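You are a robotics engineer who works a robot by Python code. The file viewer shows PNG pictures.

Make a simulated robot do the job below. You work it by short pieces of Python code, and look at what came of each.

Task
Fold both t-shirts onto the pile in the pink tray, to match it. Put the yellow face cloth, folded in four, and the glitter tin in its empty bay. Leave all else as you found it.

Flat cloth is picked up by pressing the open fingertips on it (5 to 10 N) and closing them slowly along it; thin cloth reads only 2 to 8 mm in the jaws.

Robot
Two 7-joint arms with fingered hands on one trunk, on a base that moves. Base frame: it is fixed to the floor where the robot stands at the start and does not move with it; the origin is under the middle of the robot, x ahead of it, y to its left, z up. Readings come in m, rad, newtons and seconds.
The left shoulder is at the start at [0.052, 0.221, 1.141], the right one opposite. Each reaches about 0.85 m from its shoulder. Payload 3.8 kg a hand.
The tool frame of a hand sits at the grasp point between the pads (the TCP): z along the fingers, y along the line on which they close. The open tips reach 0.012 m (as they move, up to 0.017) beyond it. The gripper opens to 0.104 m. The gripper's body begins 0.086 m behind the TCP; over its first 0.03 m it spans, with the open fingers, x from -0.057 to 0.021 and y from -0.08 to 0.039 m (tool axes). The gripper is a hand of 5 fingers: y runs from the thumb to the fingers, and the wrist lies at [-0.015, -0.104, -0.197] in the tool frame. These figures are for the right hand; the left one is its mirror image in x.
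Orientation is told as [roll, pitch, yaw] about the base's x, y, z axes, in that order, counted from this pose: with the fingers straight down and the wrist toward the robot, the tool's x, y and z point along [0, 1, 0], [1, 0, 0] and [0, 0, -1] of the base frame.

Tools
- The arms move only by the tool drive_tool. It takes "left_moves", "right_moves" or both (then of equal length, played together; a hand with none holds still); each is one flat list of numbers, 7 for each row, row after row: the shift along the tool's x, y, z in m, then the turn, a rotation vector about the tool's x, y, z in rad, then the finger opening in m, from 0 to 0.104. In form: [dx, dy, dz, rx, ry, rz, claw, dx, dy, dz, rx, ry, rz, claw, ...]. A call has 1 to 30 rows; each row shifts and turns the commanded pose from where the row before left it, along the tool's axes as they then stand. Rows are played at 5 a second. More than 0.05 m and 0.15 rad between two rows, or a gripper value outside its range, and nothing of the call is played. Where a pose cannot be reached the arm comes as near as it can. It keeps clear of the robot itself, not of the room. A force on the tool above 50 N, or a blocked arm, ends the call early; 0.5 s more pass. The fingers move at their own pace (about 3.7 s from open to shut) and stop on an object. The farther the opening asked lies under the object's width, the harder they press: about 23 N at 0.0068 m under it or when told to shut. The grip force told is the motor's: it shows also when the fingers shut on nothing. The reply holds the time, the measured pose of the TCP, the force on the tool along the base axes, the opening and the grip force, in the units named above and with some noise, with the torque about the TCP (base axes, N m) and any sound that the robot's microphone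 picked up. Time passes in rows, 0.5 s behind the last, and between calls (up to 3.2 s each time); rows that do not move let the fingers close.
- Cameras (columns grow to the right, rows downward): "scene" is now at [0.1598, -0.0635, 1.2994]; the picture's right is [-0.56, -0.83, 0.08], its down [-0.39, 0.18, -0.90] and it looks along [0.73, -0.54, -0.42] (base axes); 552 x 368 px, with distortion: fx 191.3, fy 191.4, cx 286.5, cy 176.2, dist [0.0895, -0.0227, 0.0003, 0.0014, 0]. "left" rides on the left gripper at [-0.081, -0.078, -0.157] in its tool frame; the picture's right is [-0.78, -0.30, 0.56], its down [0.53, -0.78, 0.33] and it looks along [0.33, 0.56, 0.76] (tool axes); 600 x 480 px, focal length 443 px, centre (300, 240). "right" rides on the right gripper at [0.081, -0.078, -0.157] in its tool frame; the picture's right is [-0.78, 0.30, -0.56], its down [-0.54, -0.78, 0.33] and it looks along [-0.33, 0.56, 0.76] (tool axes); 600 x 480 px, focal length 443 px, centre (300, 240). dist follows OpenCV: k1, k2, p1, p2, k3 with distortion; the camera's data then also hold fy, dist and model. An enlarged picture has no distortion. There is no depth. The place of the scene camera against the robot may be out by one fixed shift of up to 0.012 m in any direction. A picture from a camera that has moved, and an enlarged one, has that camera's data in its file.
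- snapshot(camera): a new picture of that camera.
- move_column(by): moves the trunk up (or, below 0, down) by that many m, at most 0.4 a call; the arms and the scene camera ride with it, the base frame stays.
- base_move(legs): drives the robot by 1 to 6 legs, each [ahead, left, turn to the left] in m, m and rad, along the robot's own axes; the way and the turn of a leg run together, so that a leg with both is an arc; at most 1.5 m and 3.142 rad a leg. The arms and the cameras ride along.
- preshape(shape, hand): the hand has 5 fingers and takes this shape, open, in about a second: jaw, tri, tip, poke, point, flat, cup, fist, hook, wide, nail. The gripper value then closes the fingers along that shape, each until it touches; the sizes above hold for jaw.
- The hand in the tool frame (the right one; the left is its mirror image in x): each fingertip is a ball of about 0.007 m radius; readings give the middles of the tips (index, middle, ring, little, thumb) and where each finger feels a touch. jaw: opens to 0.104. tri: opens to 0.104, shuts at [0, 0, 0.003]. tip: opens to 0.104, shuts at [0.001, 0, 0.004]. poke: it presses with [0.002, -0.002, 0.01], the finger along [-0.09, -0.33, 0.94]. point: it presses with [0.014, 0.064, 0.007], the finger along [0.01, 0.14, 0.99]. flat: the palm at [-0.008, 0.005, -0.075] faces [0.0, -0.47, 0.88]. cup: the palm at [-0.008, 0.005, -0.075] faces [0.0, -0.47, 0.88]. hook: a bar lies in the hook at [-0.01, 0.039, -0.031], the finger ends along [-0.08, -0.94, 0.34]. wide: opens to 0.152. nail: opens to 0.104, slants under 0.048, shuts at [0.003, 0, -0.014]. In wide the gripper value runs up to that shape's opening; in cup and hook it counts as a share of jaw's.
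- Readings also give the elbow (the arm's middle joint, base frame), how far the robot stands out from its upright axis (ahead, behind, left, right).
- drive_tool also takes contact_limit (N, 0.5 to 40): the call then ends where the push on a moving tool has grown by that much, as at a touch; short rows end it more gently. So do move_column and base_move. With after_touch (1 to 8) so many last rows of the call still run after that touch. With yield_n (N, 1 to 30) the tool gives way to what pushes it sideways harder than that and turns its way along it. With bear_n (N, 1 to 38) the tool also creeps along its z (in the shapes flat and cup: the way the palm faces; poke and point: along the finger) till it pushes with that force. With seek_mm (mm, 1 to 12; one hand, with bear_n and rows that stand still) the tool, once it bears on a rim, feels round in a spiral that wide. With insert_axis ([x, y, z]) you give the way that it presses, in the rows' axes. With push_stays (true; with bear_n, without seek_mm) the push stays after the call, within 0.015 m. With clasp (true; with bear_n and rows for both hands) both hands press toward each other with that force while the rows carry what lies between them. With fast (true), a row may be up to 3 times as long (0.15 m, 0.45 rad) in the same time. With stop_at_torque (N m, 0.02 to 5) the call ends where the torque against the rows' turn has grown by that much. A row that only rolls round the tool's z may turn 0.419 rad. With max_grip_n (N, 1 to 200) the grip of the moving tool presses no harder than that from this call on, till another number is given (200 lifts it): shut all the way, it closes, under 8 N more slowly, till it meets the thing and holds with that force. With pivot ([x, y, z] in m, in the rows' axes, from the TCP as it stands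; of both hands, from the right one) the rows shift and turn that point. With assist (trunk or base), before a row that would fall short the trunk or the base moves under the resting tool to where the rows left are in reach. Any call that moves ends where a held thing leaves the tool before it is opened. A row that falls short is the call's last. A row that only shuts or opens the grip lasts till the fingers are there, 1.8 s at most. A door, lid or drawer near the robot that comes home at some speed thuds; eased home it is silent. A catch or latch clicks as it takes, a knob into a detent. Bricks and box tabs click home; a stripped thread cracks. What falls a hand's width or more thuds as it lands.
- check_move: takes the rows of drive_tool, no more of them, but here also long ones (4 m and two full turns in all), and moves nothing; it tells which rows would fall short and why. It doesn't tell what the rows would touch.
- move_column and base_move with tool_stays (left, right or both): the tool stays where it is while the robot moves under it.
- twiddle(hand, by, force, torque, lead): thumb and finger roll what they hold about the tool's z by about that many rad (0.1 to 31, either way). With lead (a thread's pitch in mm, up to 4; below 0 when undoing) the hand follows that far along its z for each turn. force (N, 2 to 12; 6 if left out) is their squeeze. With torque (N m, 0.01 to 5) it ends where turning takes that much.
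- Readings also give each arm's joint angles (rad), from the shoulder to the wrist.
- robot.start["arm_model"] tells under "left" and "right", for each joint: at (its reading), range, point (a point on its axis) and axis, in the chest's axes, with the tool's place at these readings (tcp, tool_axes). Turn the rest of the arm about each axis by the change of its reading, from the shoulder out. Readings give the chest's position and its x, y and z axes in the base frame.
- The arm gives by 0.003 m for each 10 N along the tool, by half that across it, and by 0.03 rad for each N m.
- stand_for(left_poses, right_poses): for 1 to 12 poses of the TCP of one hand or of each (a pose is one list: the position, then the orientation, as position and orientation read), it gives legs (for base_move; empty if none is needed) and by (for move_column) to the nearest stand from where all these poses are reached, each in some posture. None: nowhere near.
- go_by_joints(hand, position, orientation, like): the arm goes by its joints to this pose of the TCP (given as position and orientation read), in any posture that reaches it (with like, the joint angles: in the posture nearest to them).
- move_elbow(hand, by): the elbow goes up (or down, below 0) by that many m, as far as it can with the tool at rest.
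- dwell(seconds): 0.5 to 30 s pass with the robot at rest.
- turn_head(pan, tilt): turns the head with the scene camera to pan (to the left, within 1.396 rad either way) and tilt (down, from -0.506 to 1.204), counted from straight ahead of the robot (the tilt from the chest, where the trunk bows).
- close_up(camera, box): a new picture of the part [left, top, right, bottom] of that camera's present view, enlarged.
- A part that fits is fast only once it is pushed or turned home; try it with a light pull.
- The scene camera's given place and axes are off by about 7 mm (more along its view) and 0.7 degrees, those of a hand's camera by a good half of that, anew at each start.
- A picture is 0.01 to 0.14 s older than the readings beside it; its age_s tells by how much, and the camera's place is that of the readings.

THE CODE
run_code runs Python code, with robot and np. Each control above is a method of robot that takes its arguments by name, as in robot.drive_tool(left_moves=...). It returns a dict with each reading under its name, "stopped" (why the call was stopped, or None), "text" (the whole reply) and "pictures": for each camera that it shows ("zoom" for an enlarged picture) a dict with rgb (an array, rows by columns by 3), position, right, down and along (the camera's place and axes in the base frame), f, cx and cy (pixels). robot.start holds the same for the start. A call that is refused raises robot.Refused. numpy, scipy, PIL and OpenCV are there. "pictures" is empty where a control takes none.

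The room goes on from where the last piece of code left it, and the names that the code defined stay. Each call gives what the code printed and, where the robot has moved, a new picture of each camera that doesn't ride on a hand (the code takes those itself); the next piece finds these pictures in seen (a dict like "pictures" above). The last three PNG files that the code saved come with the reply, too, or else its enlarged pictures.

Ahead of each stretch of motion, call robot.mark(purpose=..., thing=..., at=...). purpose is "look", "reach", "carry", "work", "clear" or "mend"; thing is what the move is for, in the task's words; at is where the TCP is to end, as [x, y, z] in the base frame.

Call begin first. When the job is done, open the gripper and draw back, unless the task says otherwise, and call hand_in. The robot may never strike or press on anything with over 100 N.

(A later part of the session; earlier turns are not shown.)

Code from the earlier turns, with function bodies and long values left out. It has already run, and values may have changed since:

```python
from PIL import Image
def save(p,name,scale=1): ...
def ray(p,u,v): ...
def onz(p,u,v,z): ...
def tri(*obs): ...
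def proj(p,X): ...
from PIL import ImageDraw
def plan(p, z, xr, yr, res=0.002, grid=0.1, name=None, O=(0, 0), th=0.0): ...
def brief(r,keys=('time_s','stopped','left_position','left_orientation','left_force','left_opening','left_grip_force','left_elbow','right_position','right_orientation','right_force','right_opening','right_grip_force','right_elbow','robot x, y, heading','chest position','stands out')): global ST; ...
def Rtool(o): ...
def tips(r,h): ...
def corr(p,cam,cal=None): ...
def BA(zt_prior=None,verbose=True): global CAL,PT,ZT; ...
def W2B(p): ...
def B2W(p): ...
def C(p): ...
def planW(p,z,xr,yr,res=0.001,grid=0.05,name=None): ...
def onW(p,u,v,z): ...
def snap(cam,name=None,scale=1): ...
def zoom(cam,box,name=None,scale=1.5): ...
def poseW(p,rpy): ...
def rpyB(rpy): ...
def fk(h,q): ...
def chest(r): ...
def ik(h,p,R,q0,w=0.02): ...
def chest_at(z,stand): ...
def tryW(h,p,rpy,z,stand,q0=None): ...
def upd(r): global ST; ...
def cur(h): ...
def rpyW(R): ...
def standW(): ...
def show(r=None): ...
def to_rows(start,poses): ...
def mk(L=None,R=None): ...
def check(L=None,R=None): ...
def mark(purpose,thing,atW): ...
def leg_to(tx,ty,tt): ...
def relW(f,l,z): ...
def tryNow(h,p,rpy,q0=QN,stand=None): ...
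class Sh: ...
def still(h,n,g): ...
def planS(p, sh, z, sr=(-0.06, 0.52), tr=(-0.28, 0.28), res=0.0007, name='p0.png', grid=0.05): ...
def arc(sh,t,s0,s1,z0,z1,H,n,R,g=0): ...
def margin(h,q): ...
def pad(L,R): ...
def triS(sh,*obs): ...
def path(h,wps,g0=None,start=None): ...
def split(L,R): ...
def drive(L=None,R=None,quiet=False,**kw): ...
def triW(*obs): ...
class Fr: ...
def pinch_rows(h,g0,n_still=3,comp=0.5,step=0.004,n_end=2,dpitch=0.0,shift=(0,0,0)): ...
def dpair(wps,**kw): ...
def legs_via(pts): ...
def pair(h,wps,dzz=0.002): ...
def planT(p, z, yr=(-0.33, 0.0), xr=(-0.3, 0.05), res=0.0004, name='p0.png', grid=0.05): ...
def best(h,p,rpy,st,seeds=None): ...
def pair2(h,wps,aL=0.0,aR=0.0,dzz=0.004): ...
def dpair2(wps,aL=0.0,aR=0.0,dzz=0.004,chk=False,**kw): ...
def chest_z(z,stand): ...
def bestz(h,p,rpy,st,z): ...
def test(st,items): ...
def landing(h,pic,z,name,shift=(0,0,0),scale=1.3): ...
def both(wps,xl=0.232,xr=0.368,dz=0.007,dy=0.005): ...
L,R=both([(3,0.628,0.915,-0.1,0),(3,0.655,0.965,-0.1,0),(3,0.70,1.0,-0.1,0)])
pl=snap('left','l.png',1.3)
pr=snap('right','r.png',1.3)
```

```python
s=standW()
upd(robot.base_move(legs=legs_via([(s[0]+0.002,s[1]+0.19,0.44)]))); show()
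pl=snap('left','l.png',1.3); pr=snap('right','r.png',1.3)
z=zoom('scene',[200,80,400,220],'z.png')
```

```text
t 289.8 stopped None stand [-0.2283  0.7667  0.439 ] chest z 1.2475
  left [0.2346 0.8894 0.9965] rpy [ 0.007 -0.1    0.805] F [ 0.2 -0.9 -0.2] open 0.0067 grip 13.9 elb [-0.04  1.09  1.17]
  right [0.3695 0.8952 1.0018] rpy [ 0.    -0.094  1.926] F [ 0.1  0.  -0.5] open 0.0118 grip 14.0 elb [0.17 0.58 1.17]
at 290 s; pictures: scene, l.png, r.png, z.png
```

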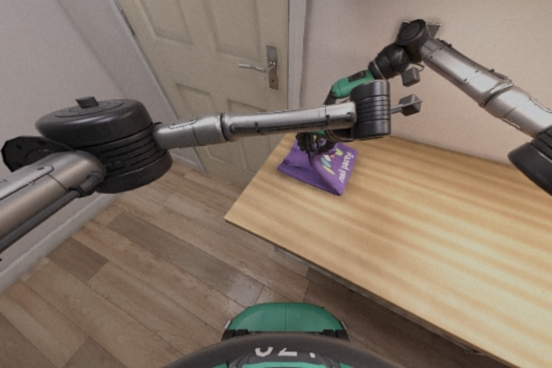

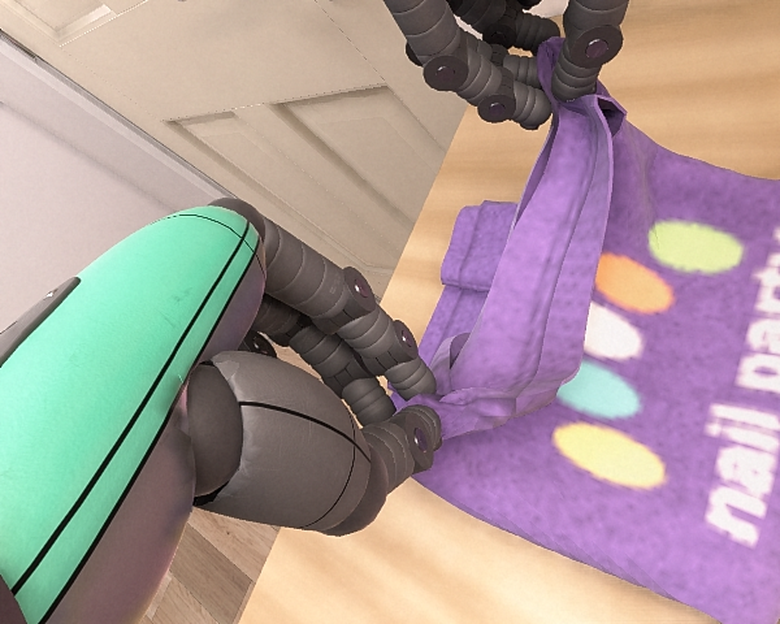

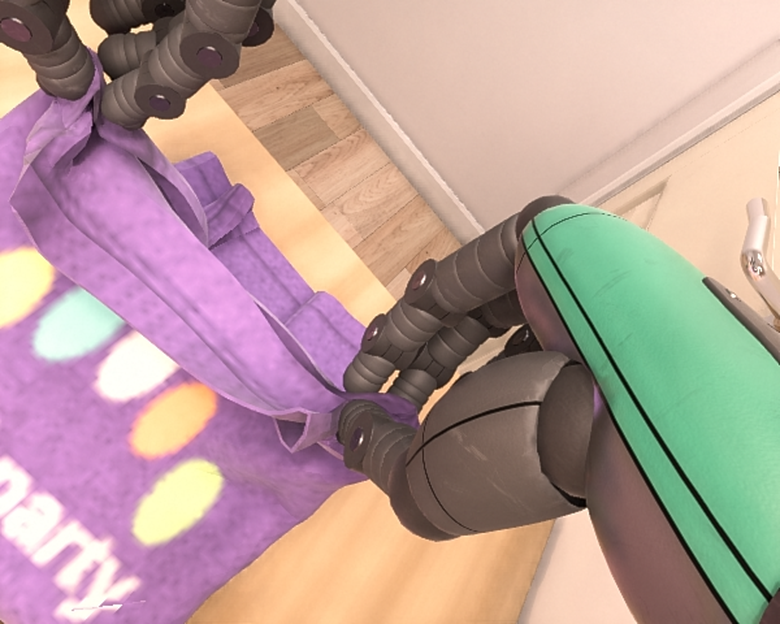

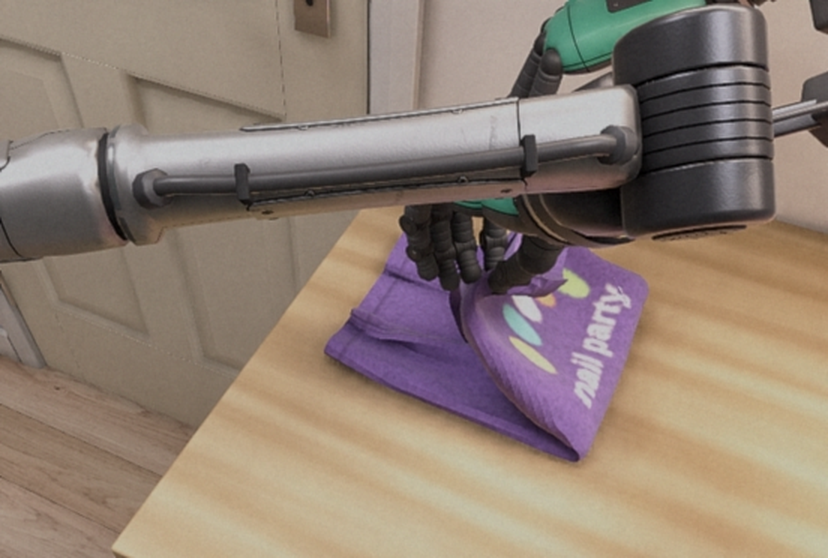

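```python
for u,v,zz in [(580,460,0.878),(647,280,0.885),(327,352,0.876)]:
    print(onW(z,u/1.5,v/1.5,zz))
L,R=both([(3,0.93,0.96,-0.12,0),(3,0.958,0.92,-0.15,0),(2,0.968,0.903,-0.15,0)])
check(L,R)
```

```text
[0.2083 0.8012 0.878 ]
[0.4005 0.7984 0.885 ]
[0.2234 1.0088 0.876 ]
right hand would fall short: row 7, 8 (row 7: the arm is stretched; short by 0.005 m and 0.0 rad; the last pose is in reach with the trunk moved by -0.15 m; with assist the robot looks for a place from which the rows are in reach)
left fingertips at the last pose, as now bent (base frame): [[-0.103, 0.939, 0.901], [-0.117, 0.93, 0.901], [-0.13, 0.919, 0.904], [-0.144, 0.913, 0.916], [-0.099, 0.923, 0.901]]
right fingertips at the last pose, as now bent (base frame): [[-0.072, 1.05, 0.909], [-0.072, 1.068, 0.909], [-0.069, 1.085, 0.912], [-0.069, 1.099, 0.924], [-0.057, 1.054, 0.91]]
at 290 s; pictures: scene
```

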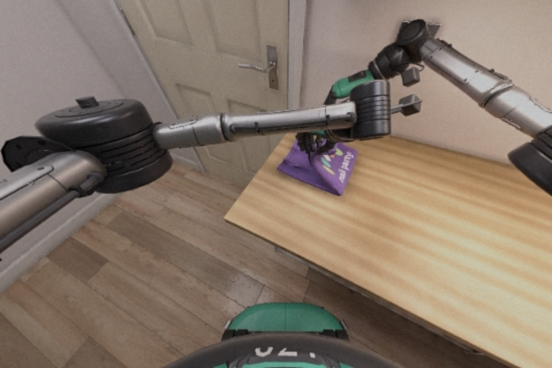

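```python
def both2(wps,xl=0.232,xr=0.370,dz=0.007,dy=0.005):
    L=path('left',[(n,(xl+dx,y,z),[0,pt,yl],g) for n,y,z,pt,yl,yr,dx,g in wps],g0=0)
    R=path('right',[(n,(xr-dx,y+dy,z+dz),[0,pt,yr],g) for n,y,z,pt,yl,yr,dx,g in wps],g0=0)
    return L,R
for yr in (1.7,1.55):
  for pt in (-0.1,0.05):
    L,R=both2([(3,0.93,0.96,-0.1,0.85,1.8,0,0),(3,0.958,0.92,pt,0.9,yr,0,0),(2,0.968,0.903,pt,0.9,yr,0,0),(3,0.98,0.903,pt,0.9,yr,0,0.02),(3,1.01,0.903,pt,0.9,yr,0,0.03)])
    print(yr,pt,robot.check_move(**mk(L,R))['text'].split('\n')[0])
```

```text
1.7 -0.1 every row is in reach
1.7 0.05 right hand would fall short: row 13, 14 (row 13: the arm is stretched; short by 0.01 m and 0.0 rad; the last pose is in reach with the trunk moved by -0.15 m; with assist the robot looks for a place from which the rows are in reach)
1.55 -0.1 every row is in reach
1.55 0.05 every row is in reach
at 290 s; pictures: scene
```

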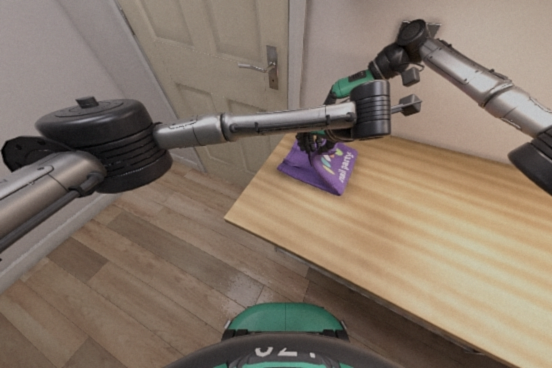

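```python
L,R=both2([(3,0.93,0.96,-0.08,0.8,1.8,0,0),(3,0.957,0.922,0.0,0.8,1.66,0,0),(2,0.966,0.905,0.03,0.8,1.62,0,0)])
print(robot.check_move(**mk(L,R))['text'].split('\n')[0])
drive(L=L,R=R)
pl=snap('left','l.png',1.3); pr=snap('right','r.png',1.3)
z=zoom('scene',[220,90,400,220],'z.png')
```

```text
every row is in reach
t 292.5 stopped None stand [-0.2283  0.7665  0.439 ] chest z 1.2478
  left [0.2324 0.9654 0.905 ] rpy [-0.003  0.028  0.797] F [ 0.2 -0.8  0.6] open 0.0067 grip 13.9 elb [-0.08  1.13  1.13]
  right [0.3711 0.9699 0.9129] rpy [-0.005  0.029  1.623] F [0.3 0.1 0.5] open 0.0089 grip 13.7 elb [0.15 0.65 1.15]
  | left joints allow a turn about the tool's z of: [2.793, -1.396] | right joints allow a turn about the tool's z of: [2.269, -0.175]
at 293 s; pictures: scene, l.png, r.png, z.png
```

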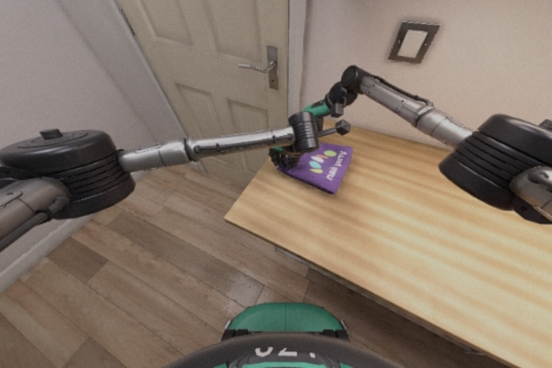

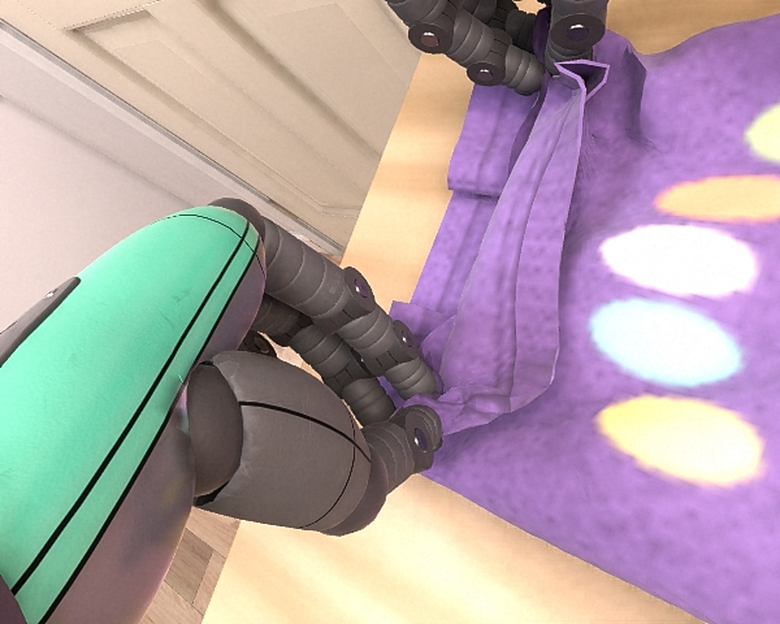

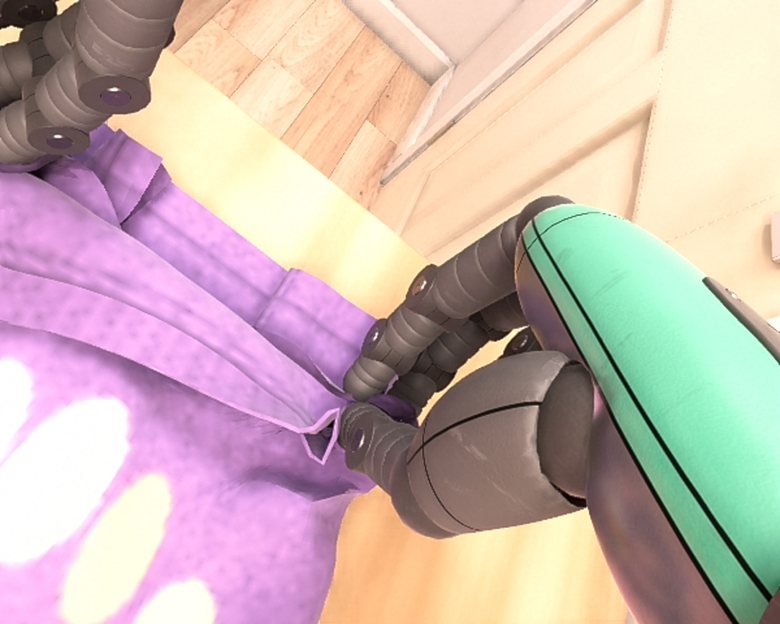

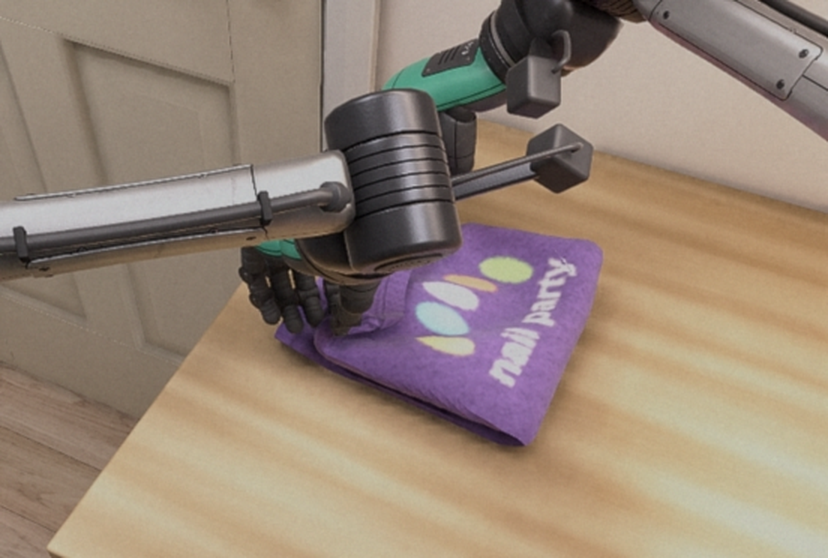

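```python
for u,v,zz in [(528,446,0.878),(602,248,0.885),(276,338,0.876)]:
    print(onW(z,u/1.5,v/1.5,zz))
print(onW(pl,450/1.3,188/1.3,0.876),onW(pl,392/1.3,302/1.3,0.876),onW(pl,455/1.3,196/1.3,0.872))
print(onW(pr,292/1.3,270/1.3,0.88))
planW(z,0.885,(0.12,0.48),(0.72,1.08),0.0005,name='p0.png')
```

```text
[0.2076 0.8167 0.878 ]
[0.4069 0.8164 0.885 ]
[0.2217 1.0106 0.876 ]
[0.3299 1.0044 0.876 ] [0.2748 1.0132 0.876 ] [0.3282 1.0034 0.872 ]
[0.3286 1.0159 0.88  ]
at 293 s; pictures: p0.png
```

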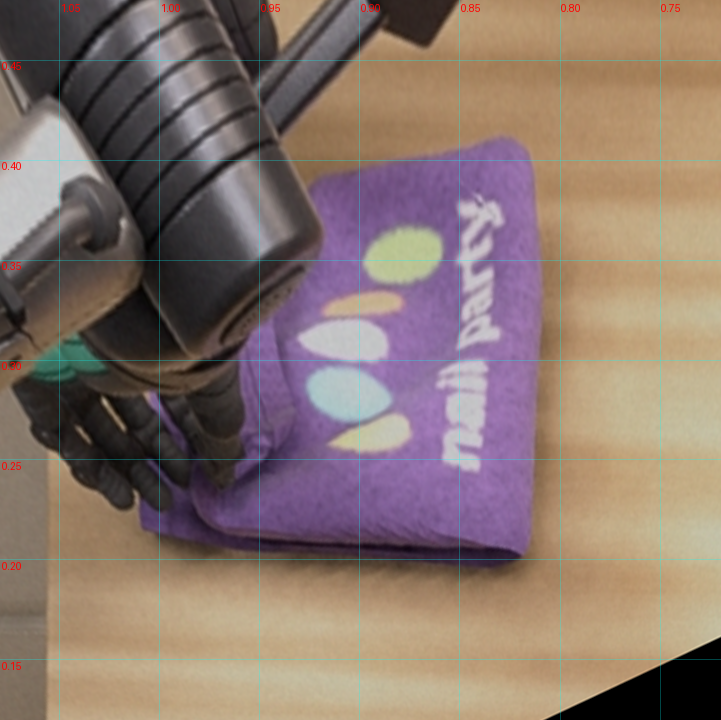

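```python
mark('clear','purple t-shirt',(0.23,1.02,0.95))
L,R=both2([(3,0.972,0.906,0.03,0.8,1.6,0.003,0.024),(2,0.992,0.908,0.0,0.8,1.56,0.003,0.03),(2,1.018,0.912,-0.05,0.8,1.52,0.003,0.034),(2,1.03,0.95,-0.1,0.8,1.5,0.003,0.04)],dy=0.003)
print(robot.check_move(**mk(L,R))['text'].split('\n')[0])
```

```text
every row is in reach
at 293 s; pictures: scene
```

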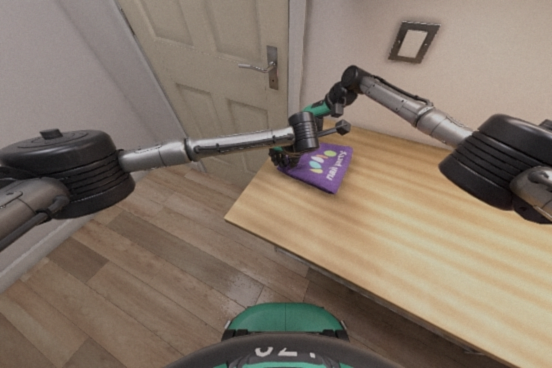

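```python
L,R=both2([(1,0.966,0.905,0.03,0.8,1.62,0.0,0.016),(3,0.972,0.906,0.03,0.8,1.6,0.003,0.028),(2,0.992,0.908,0.0,0.8,1.56,0.003,0.03),(2,1.018,0.912,-0.05,0.8,1.52,0.003,0.034),(2,1.03,0.95,-0.1,0.8,1.5,0.003,0.04)],dy=0.003)
drive(L=L,R=R)
pl=snap('left','l.png',1.3); pr=snap('right','r.png',1.3)
z=zoom('scene',[220,90,400,220],'z.png')
```

```text
t 295.4 stopped None stand [-0.2283  0.7665  0.439 ] chest z 1.247
  left [0.2351 1.0301 0.9503] rpy [ 0.005 -0.095  0.803] F [ 0.3 -0.3  0.8] open 0.0389 grip 0.0 elb [-0.1   1.17  1.16]
  right [0.3672 1.0332 0.9559] rpy [ 0.002 -0.094  1.499] F [ 0.2  0.1 -0.4] open 0.0385 grip 0.1 elb [0.15 0.67 1.16]
  | left joints allow a turn about the tool's z of: [3.142, -1.92] | right joints allow a turn about the tool's z of: [1.92, -0.175]
at 295 s; pictures: scene, l.png, r.png, z.png
```

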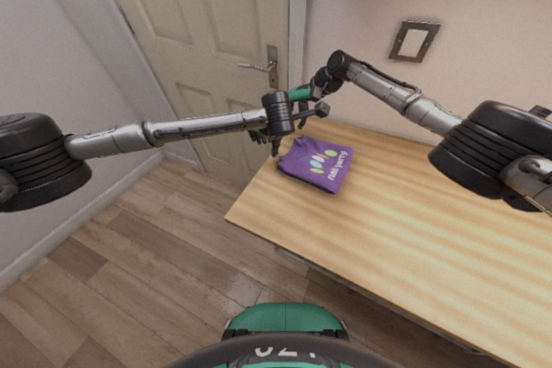

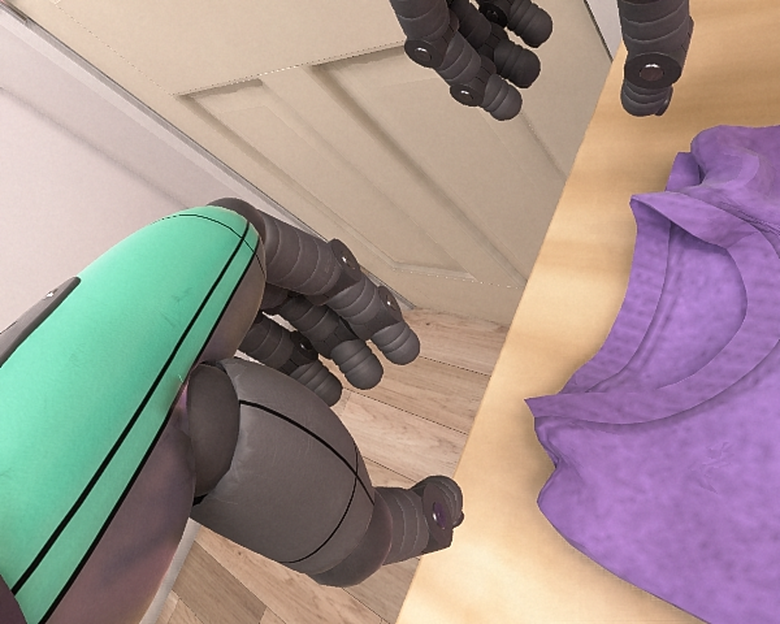

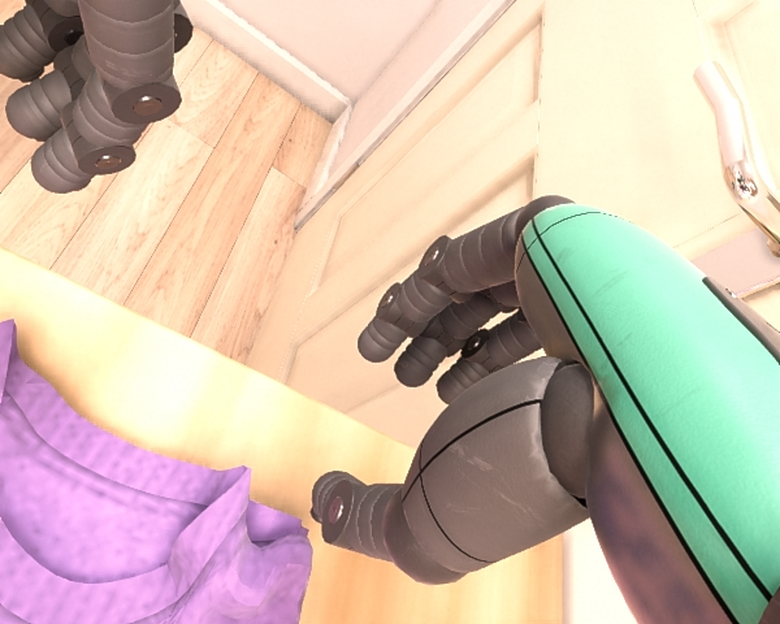

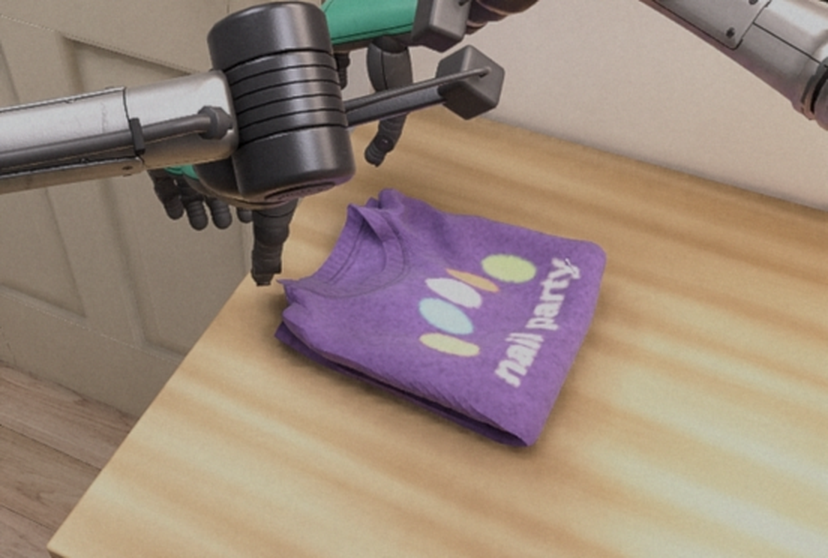

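```python
planW(z,0.885,(0.12,0.48),(0.72,1.08),0.0005,name='p0.png')
for u,v,zz in [(530,447,0.878),(605,250,0.888)]:
    print(onW(z,u/1.5,v/1.5,zz))
mark('reach','purple t-shirt',(0.222,0.83,0.885))
L=path('left',[(3,(0.226,0.92,0.965),[0,-0.1,0.8],0.044),(4,(0.222,0.83,0.925),[0,-0.1,0.8],0.048)])
R=path('right',[(3,(0.372,0.92,0.972),[0,-0.1,1.72],0.044),(4,(0.376,0.83,0.932),[0,-0.1,2.0],0.048)])
print(robot.check_move(**mk(L,R))['text'].split('\n')[0])
drive(L=L,R=R)
pl=snap('left'); pr=snap('right')
landing('left',pl,0.882,'l.png'); landing('right',pr,0.89,'r.png')
```

```text
[0.2063 0.8155 0.878 ]
[0.4001 0.8141 0.888 ]
every row is in reach
t 297.2 stopped None stand [-0.2283  0.7665  0.439 ] chest z 1.2476
  left [0.2218 0.8293 0.9251] rpy [ 0.    -0.105  0.804] F [-0.  -0.5  0.4] open 0.0466 grip 0.0 elb [-0.04  1.04  1.13]
  right [0.3751 0.8301 0.9319] rpy [-0.003 -0.112  1.995] F [ 0.3  0.2 -0.2] open 0.0466 grip 0.1 elb [0.16 0.55 1.14]
  | left joints allow a turn about the tool's z of: [3.142, -0.698] | right joints allow a turn about the tool's z of: [3.491, -0.349]
left [[0.247, 0.848], [0.235, 0.859], [0.223, 0.871], [0.212, 0.882], [0.2, 0.807]]
right [[0.357, 0.856], [0.372, 0.863], [0.387, 0.87], [0.401, 0.877], [0.388, 0.801]]
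at 297 s; pictures: scene, p0.png, l.png, r.png
```

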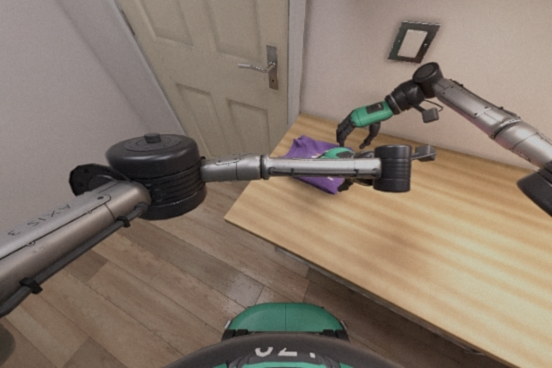

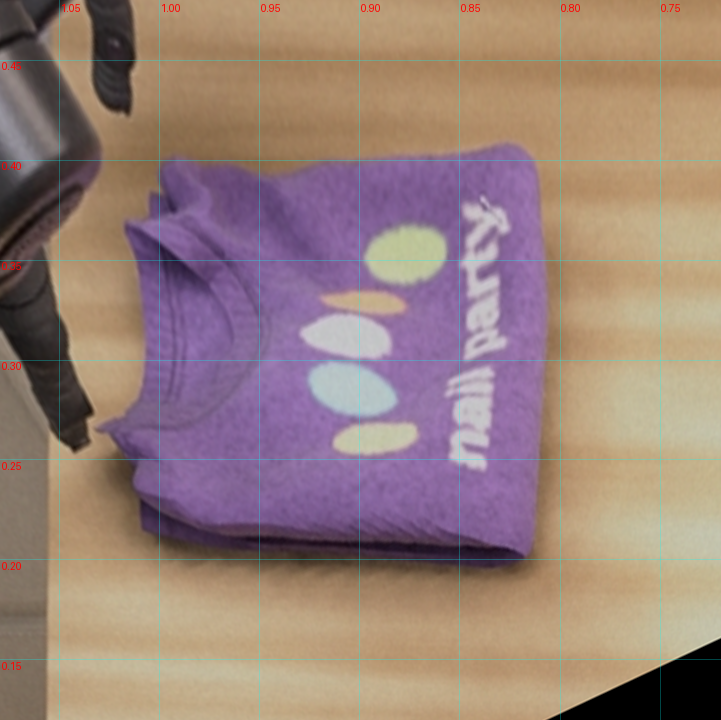

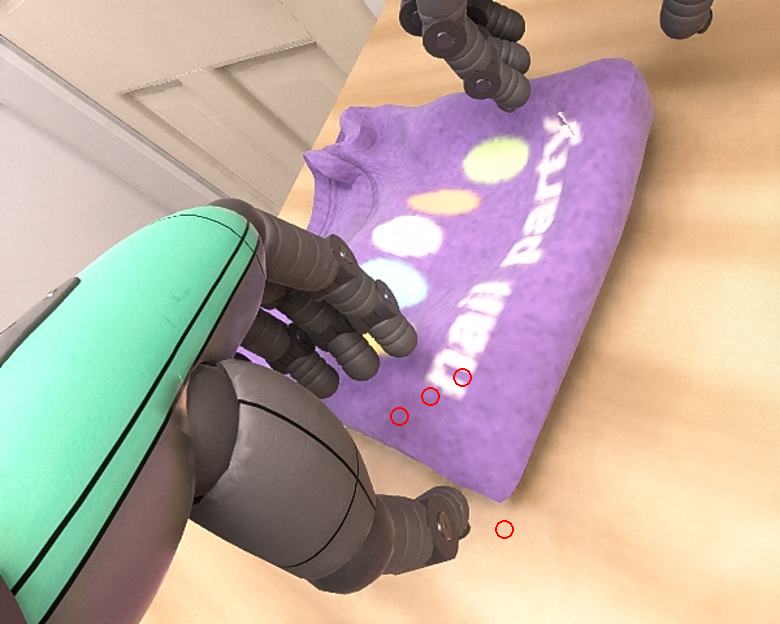

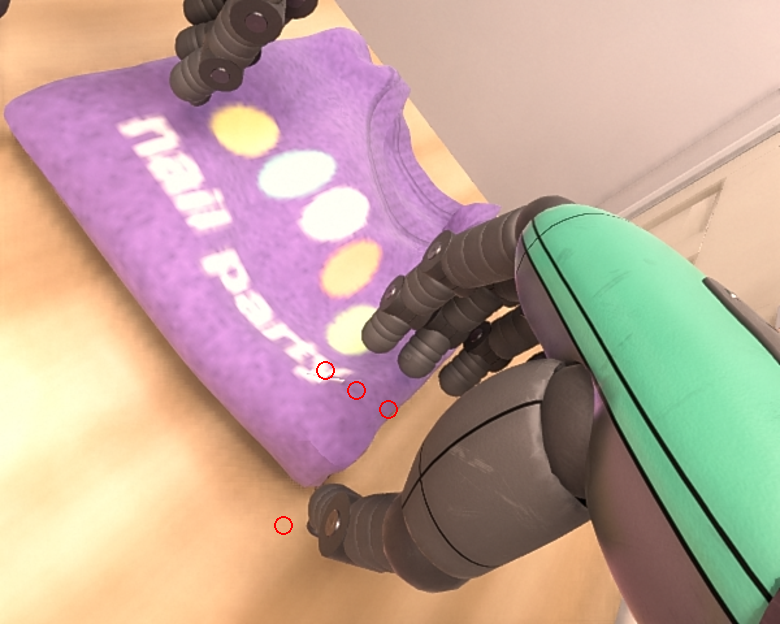

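```python
L=path('left',[(3,(0.2225,0.828,0.889),[0,-0.15,0.8],0.047)])
R=path('right',[(3,(0.375,0.832,0.898),[0,-0.15,2.0],0.047)])
drive(L=L,R=R,quiet=True)
L=pinch_rows('left',0.047,n_still=6,comp=0.33); R=pinch_rows('right',0.047,n_still=6,comp=0.33)
drive(L=L,R=R,bear_n=6.5,max_grip_n=16)
pl=snap('left','l.png',1.3); pr=snap('right','r.png',1.3)
```

```text
t 302.6 stopped None stand [-0.2283  0.7665  0.439 ] chest z 1.2479
  left [0.2326 0.8384 0.8801] rpy [-0.003 -0.148  0.796] F [-0.4 -1.5  6.2] open 0.0096 grip 15.5 elb [-0.05  1.03  1.11]
  right [0.3675 0.8461 0.8883] rpy [-0.004 -0.149  2.   ] F [ 0.1 -1.2  7.4] open 0.01 grip 16.0 elb [0.15 0.58 1.13]
  | left_mean force: [0.95, -1.36, 6.82] | right_mean force: [1.39, 0.28, 7.07] | left joints allow a turn about the tool's z of: [1.745, -0.524] | right joints allow a turn about the tool's z of: [3.316, -0.175]
at 303 s; pictures: scene, l.png, r.png
```

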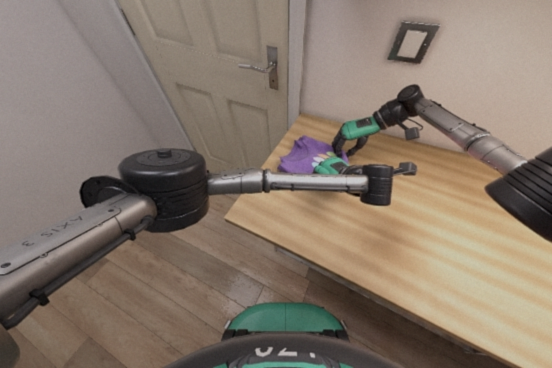

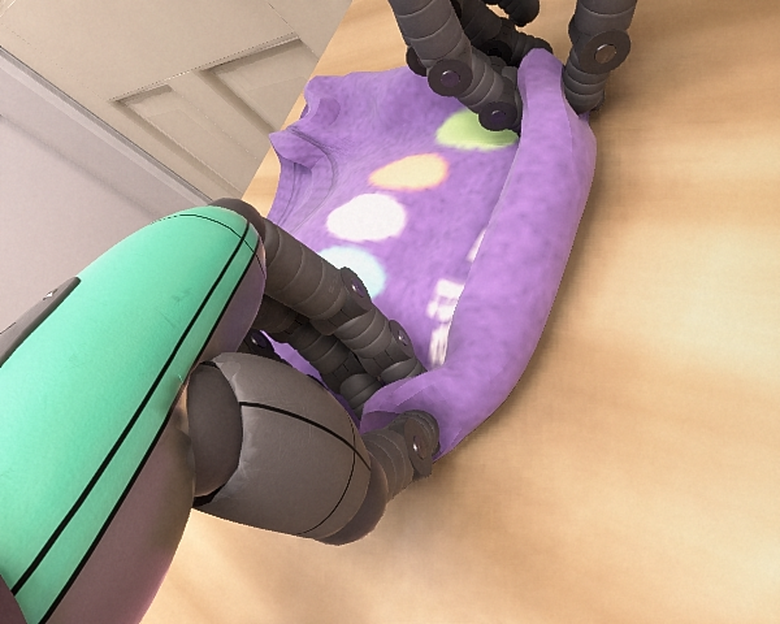

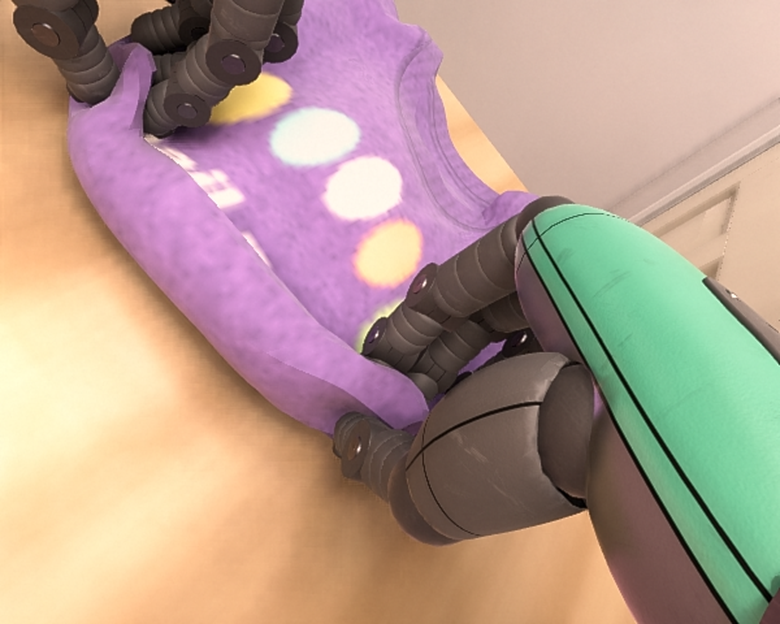

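```python
def pair3(wps,dzz=0.004):
    L=path('left',[(n,Fr(c,y).P(0,hg,z-dzz),[0,pt,y-aL],g) for n,c,z,y,hg,aL,aR,pt,g in wps],g0=0)
    R=path('right',[(n,Fr(c,y).P(0,-hg,z+dzz),[0,pt,y+aR],g) for n,c,z,y,hg,aL,aR,pt,g in wps],g0=0)
    return L,R
mark('carry','purple t-shirt',(-0.124,-0.075,0.965))
L,R=pair3([(3,(0.298,0.85),0.93,1.62,0.069,0.8,0.36,-0.15,0),(4,(0.285,0.895),1.02,1.55,0.071,0.72,0.36,-0.2,0),(3,(0.255,0.92),1.075,1.35,0.072,0.62,0.4,-0.28,0),
           (5,(0.185,0.94),1.09,0.8,0.072,0.5,0.46,-0.3,0),(4,(0.155,0.947),1.19,0.44,0.072,0.47,0.47,-0.3,0)])
check(L,R)
```

```text
every row is in reach
left fingertips at the last pose, as now bent (base frame): [[-0.174, 0.853, 1.183], [-0.189, 0.859, 1.184], [-0.206, 0.86, 1.185], [-0.221, 0.864, 1.197], [-0.184, 0.838, 1.18]]
right fingertips at the last pose, as now bent (base frame): [[-0.052, 0.863, 1.19], [-0.037, 0.872, 1.19], [-0.021, 0.878, 1.191], [-0.007, 0.884, 1.204], [-0.038, 0.849, 1.187]]
at 303 s; pictures: scene
```

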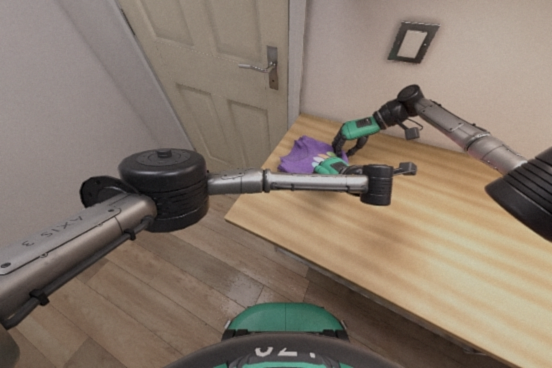

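```python
drive(L=L,R=R)
z=zoom('scene',[170,20,400,260],'z.png')
pl=snap('left','l.png',1.0); pr=snap('right','r.png',1.0)
```

```text
t 306.9 stopped None stand [-0.2283  0.7665  0.439 ] chest z 1.2489
  left [0.1256 1.0138 1.1835] rpy [ 0.005 -0.297 -0.032] F [ 0.1 -0.7  0.1] open 0.0056 grip 16.0 elb [-0.25  1.26  1.26]
  right [0.1872 0.8847 1.19  ] rpy [-0.002 -0.293  0.91 ] F [-0.   1.2 -0.5] open 0.0067 grip 15.3 elb [0.15 0.46 1.21]
  | left joints allow a turn about the tool's z of: [3.665, -2.094] | right joints allow a turn about the tool's z of: [2.094, -3.665]
at 308 s; pictures: scene, z.png, l.png, r.png
```

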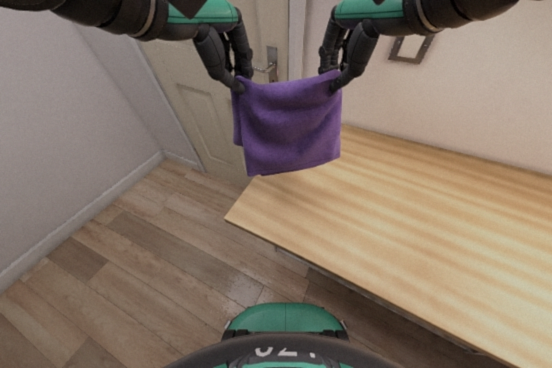

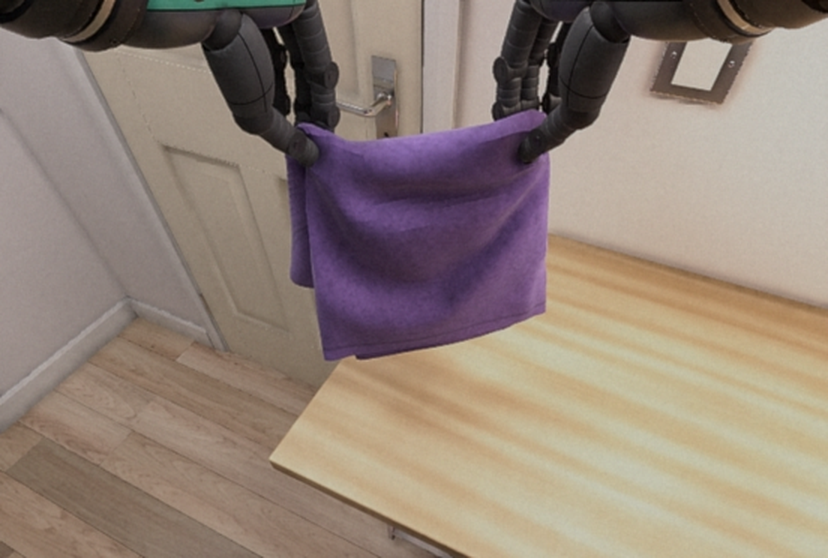

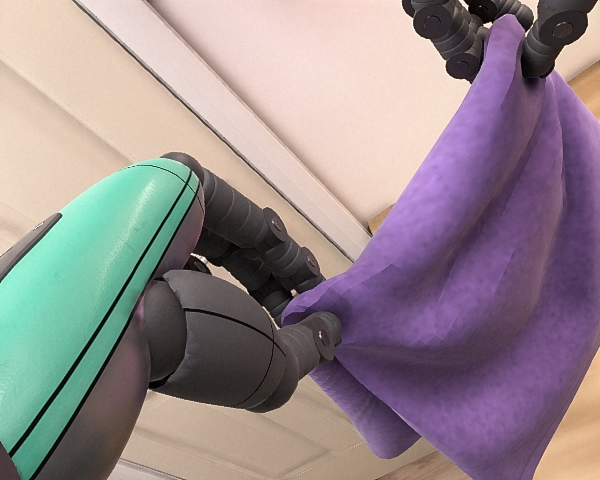

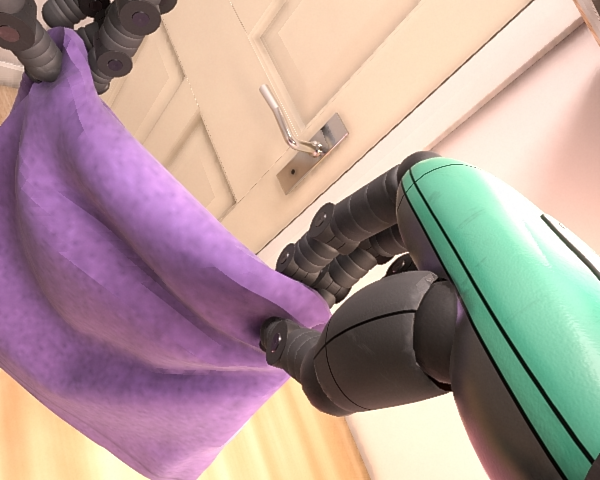

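```python
upd(robot.base_move(legs=legs_via([(-0.325,0.61,-0.7),(-0.265,0.38,-1.56)]))); show()
p=snap('scene','s.png',2)
z=zoom('scene',[170,80,400,230],'z.png')
```

```text
t 313.8 stopped None stand [-0.2695  0.3737 -1.563 ] chest z 1.2486
  left [-0.1937 -0.0566  1.1829] rpy [-0.003 -0.3   -2.033] F [-1.3  0.1  0. ] open 0.0052 grip 15.8 elb [0.19 0.18 1.26]
  right [-0.3363 -0.058   1.1896] rpy [ 0.    -0.293 -1.093] F [ 0.8 -0.2 -0.6] open 0.0067 grip 15.6 elb [-0.71  0.16  1.21]
at 315 s; pictures: scene, s.png, z.png
```

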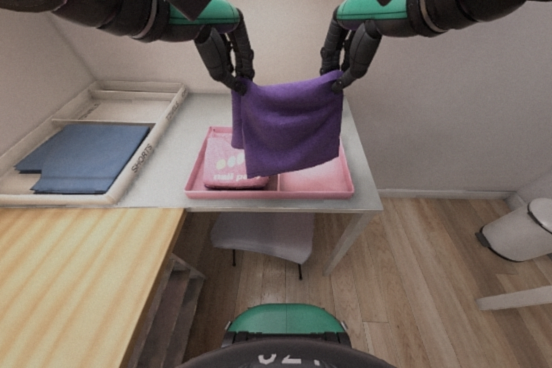

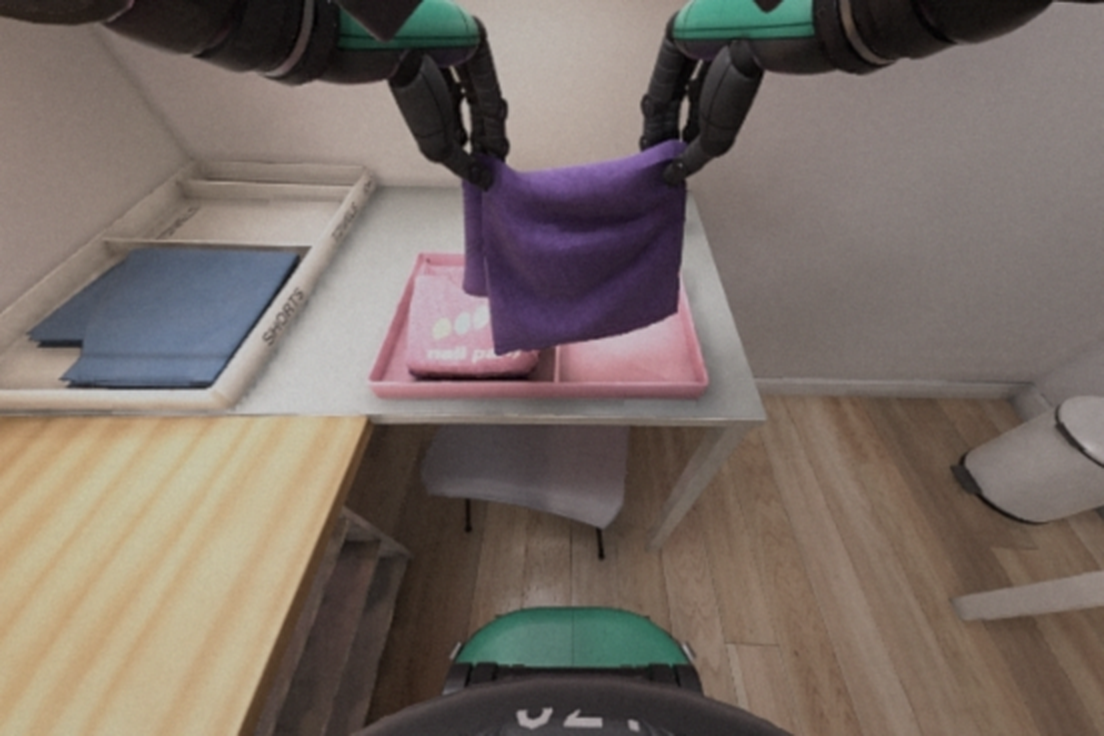

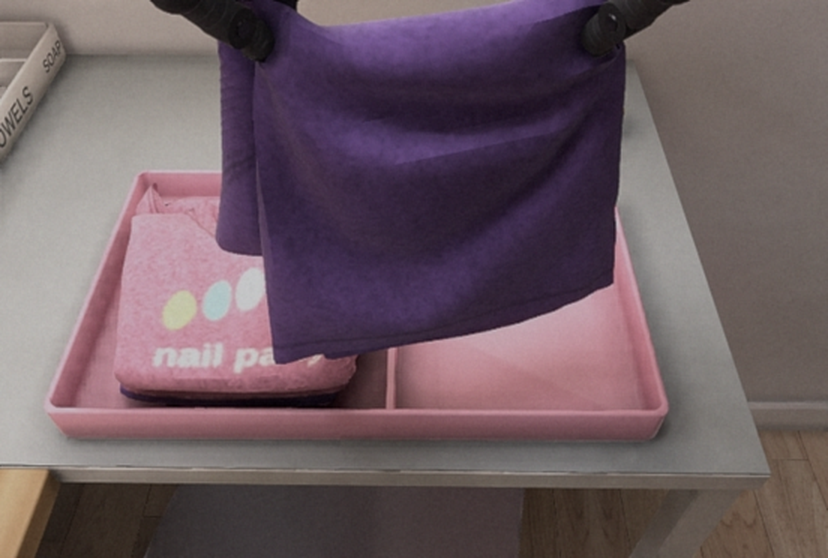

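```python
for nm,u,v,zz in [('tray FL',47,410,0.91),('tray FR',669,409,0.91),('tray BL',136,171,0.91),('pile FL',121,395,0.895),('pile FR',335,400,0.895),('pink FL',116,368,0.925),('pink FR',357,368,0.925),('pink collar L',152,185,0.93),('pink sh L',133,216,0.93),('divider',391,405,0.905)]:
    print(nm,onW(z,u/1.5,v/1.5,zz))
pl=snap('left','l.png',1.0); pr=snap('right','r.png',1.0)
```

```text
tray FL [ 0.007  -0.0339  0.91  ]
tray FR [-0.4496 -0.0371  0.91  ]
tray BL [ 0.0127 -0.3143  0.91  ]
pile FL [-0.036 -0.058  0.895]
pile FR [-0.2015 -0.0542  0.895 ]
pink FL [-0.0414 -0.0615  0.925 ]
pink FR [-0.22   -0.0624  0.925 ]
pink collar L [-0.0201 -0.2677  0.93  ]
pink sh L [-0.0137 -0.225   0.93  ]
divider [-0.2452 -0.043   0.905 ]
at 318 s; pictures: l.png, r.png
```

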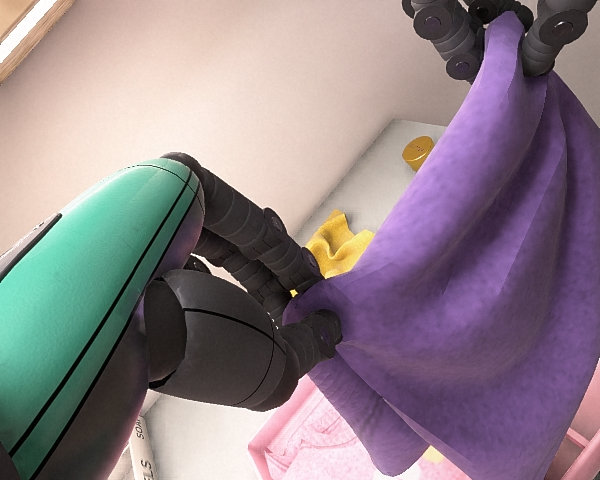

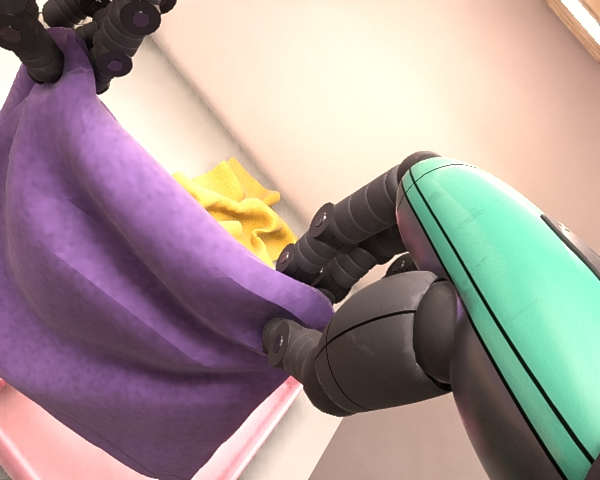

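```python
def onY(p,u,v,Y):
    a=onW(p,u,v,0.9); c=B2W(C(p)['position']); t=(Y-c[1])/(a[1]-c[1]); return c+t*(a-c)
print(onY(z,275/1.5,362/1.5,-0.045),onY(z,614/1.5,285/1.5,-0.06),onY(z,220/1.5,248/1.5,-0.09))
xx=-0.124; yy=-1.56
L,R=pair3([(4,(xx-0.04,-0.17),1.185,yy,0.072,0.47,0.47,-0.33,0),(4,(xx,-0.265),1.16,yy,0.072,0.47,0.47,-0.35,0)],dzz=0.003)
print(robot.check_move(**mk(L,R))['text'].split('\n')[0])
drive(L=L,R=R)
z=zoom('scene',[170,40,380,220],'z.png')
pl=snap('left','l.png',1.0); pr=snap('right','r.png',1.0)
```

```text
[-0.1663 -0.045   0.9545] [-0.3902 -0.06    1.0167] [-0.1344 -0.09    1.0193]
every row is in reach
t 323.6 stopped None stand [-0.2695  0.3739 -1.563 ] chest z 1.2485
  left [-0.0522 -0.2638  1.1566] rpy [ 0.    -0.351 -2.028] F [-1.8  0.4  0.5] open 0.0052 grip 15.8 elb [0.18 0.17 1.24]
  right [-0.1951 -0.2648  1.1627] rpy [-0.    -0.346 -1.089] F [ 1.7 -0.6 -0.2] open 0.0067 grip 15.9 elb [-0.54  0.06  1.21]
  | left joints allow a turn about the tool's z of: [1.396, -2.793] | right joints allow a turn about the tool's z of: [1.571, -1.222]
at 324 s; pictures: scene, z.png, l.png, r.png
```

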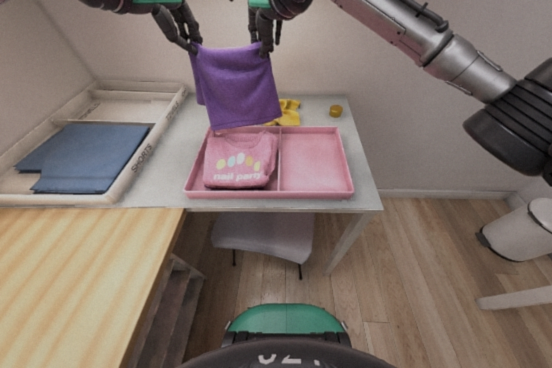

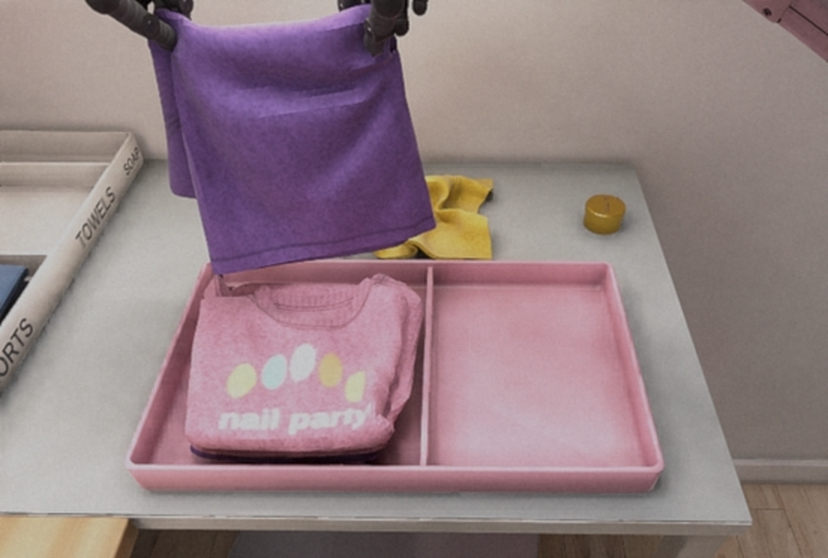

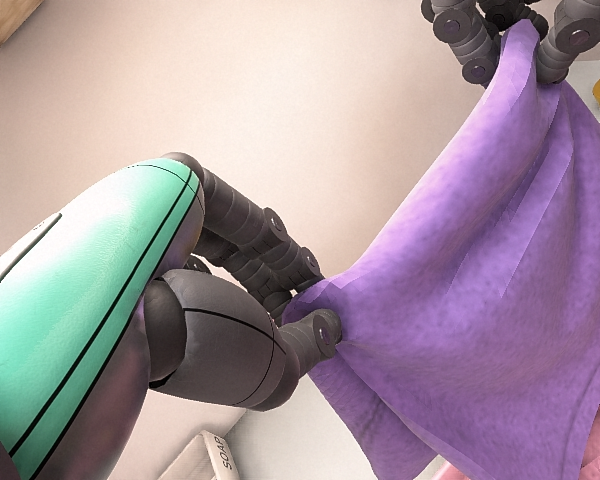

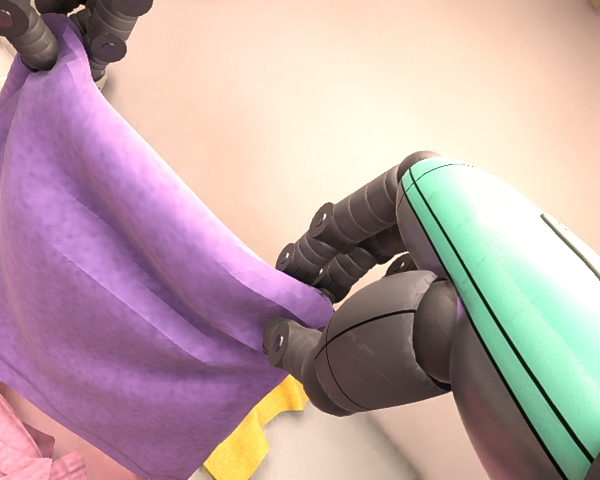

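```python
c=B2W(C(z)['position']); print(c)
sh=np.array([-0.1236+0.265,-0.2643+0.0573,1.1596-1.1862])
def tri2(a0,d0,a1,d1):
    A=np.stack([d0,-d1],1); t=np.linalg.lstsq(A,a1-a0,rcond=None)[0]; return (a0+t[0]*d0+a1+t[1]*d1)/2, np.linalg.norm(a0+t[0]*d0-a1-t[1]*d1)
for q,(u,v) in [((-0.1663,-0.045,0.9545),(216,275)),((-0.3902,-0.06,1.0167),(436,226)),((-0.1344,-0.09,1.0193),(173,192))]:
    q=np.array(q); a=onW(z,u/1.5,v/1.5,0.9)
    print(tri2(c+sh,q-c,c,a-c))
planT(z,0.935,name='p0.png')
```

```text
[-0.2689  0.2539  1.343 ]
(array([-0.0323, -0.2339,  0.9525]), np.float64(0.0023154556196999295))
(array([-0.2523, -0.2757,  0.9814]), np.float64(0.0006843463237203615))
(array([-0.0076, -0.2624,  1.0261]), np.float64(0.002015302978256498))
at 324 s; pictures: p0.png
```

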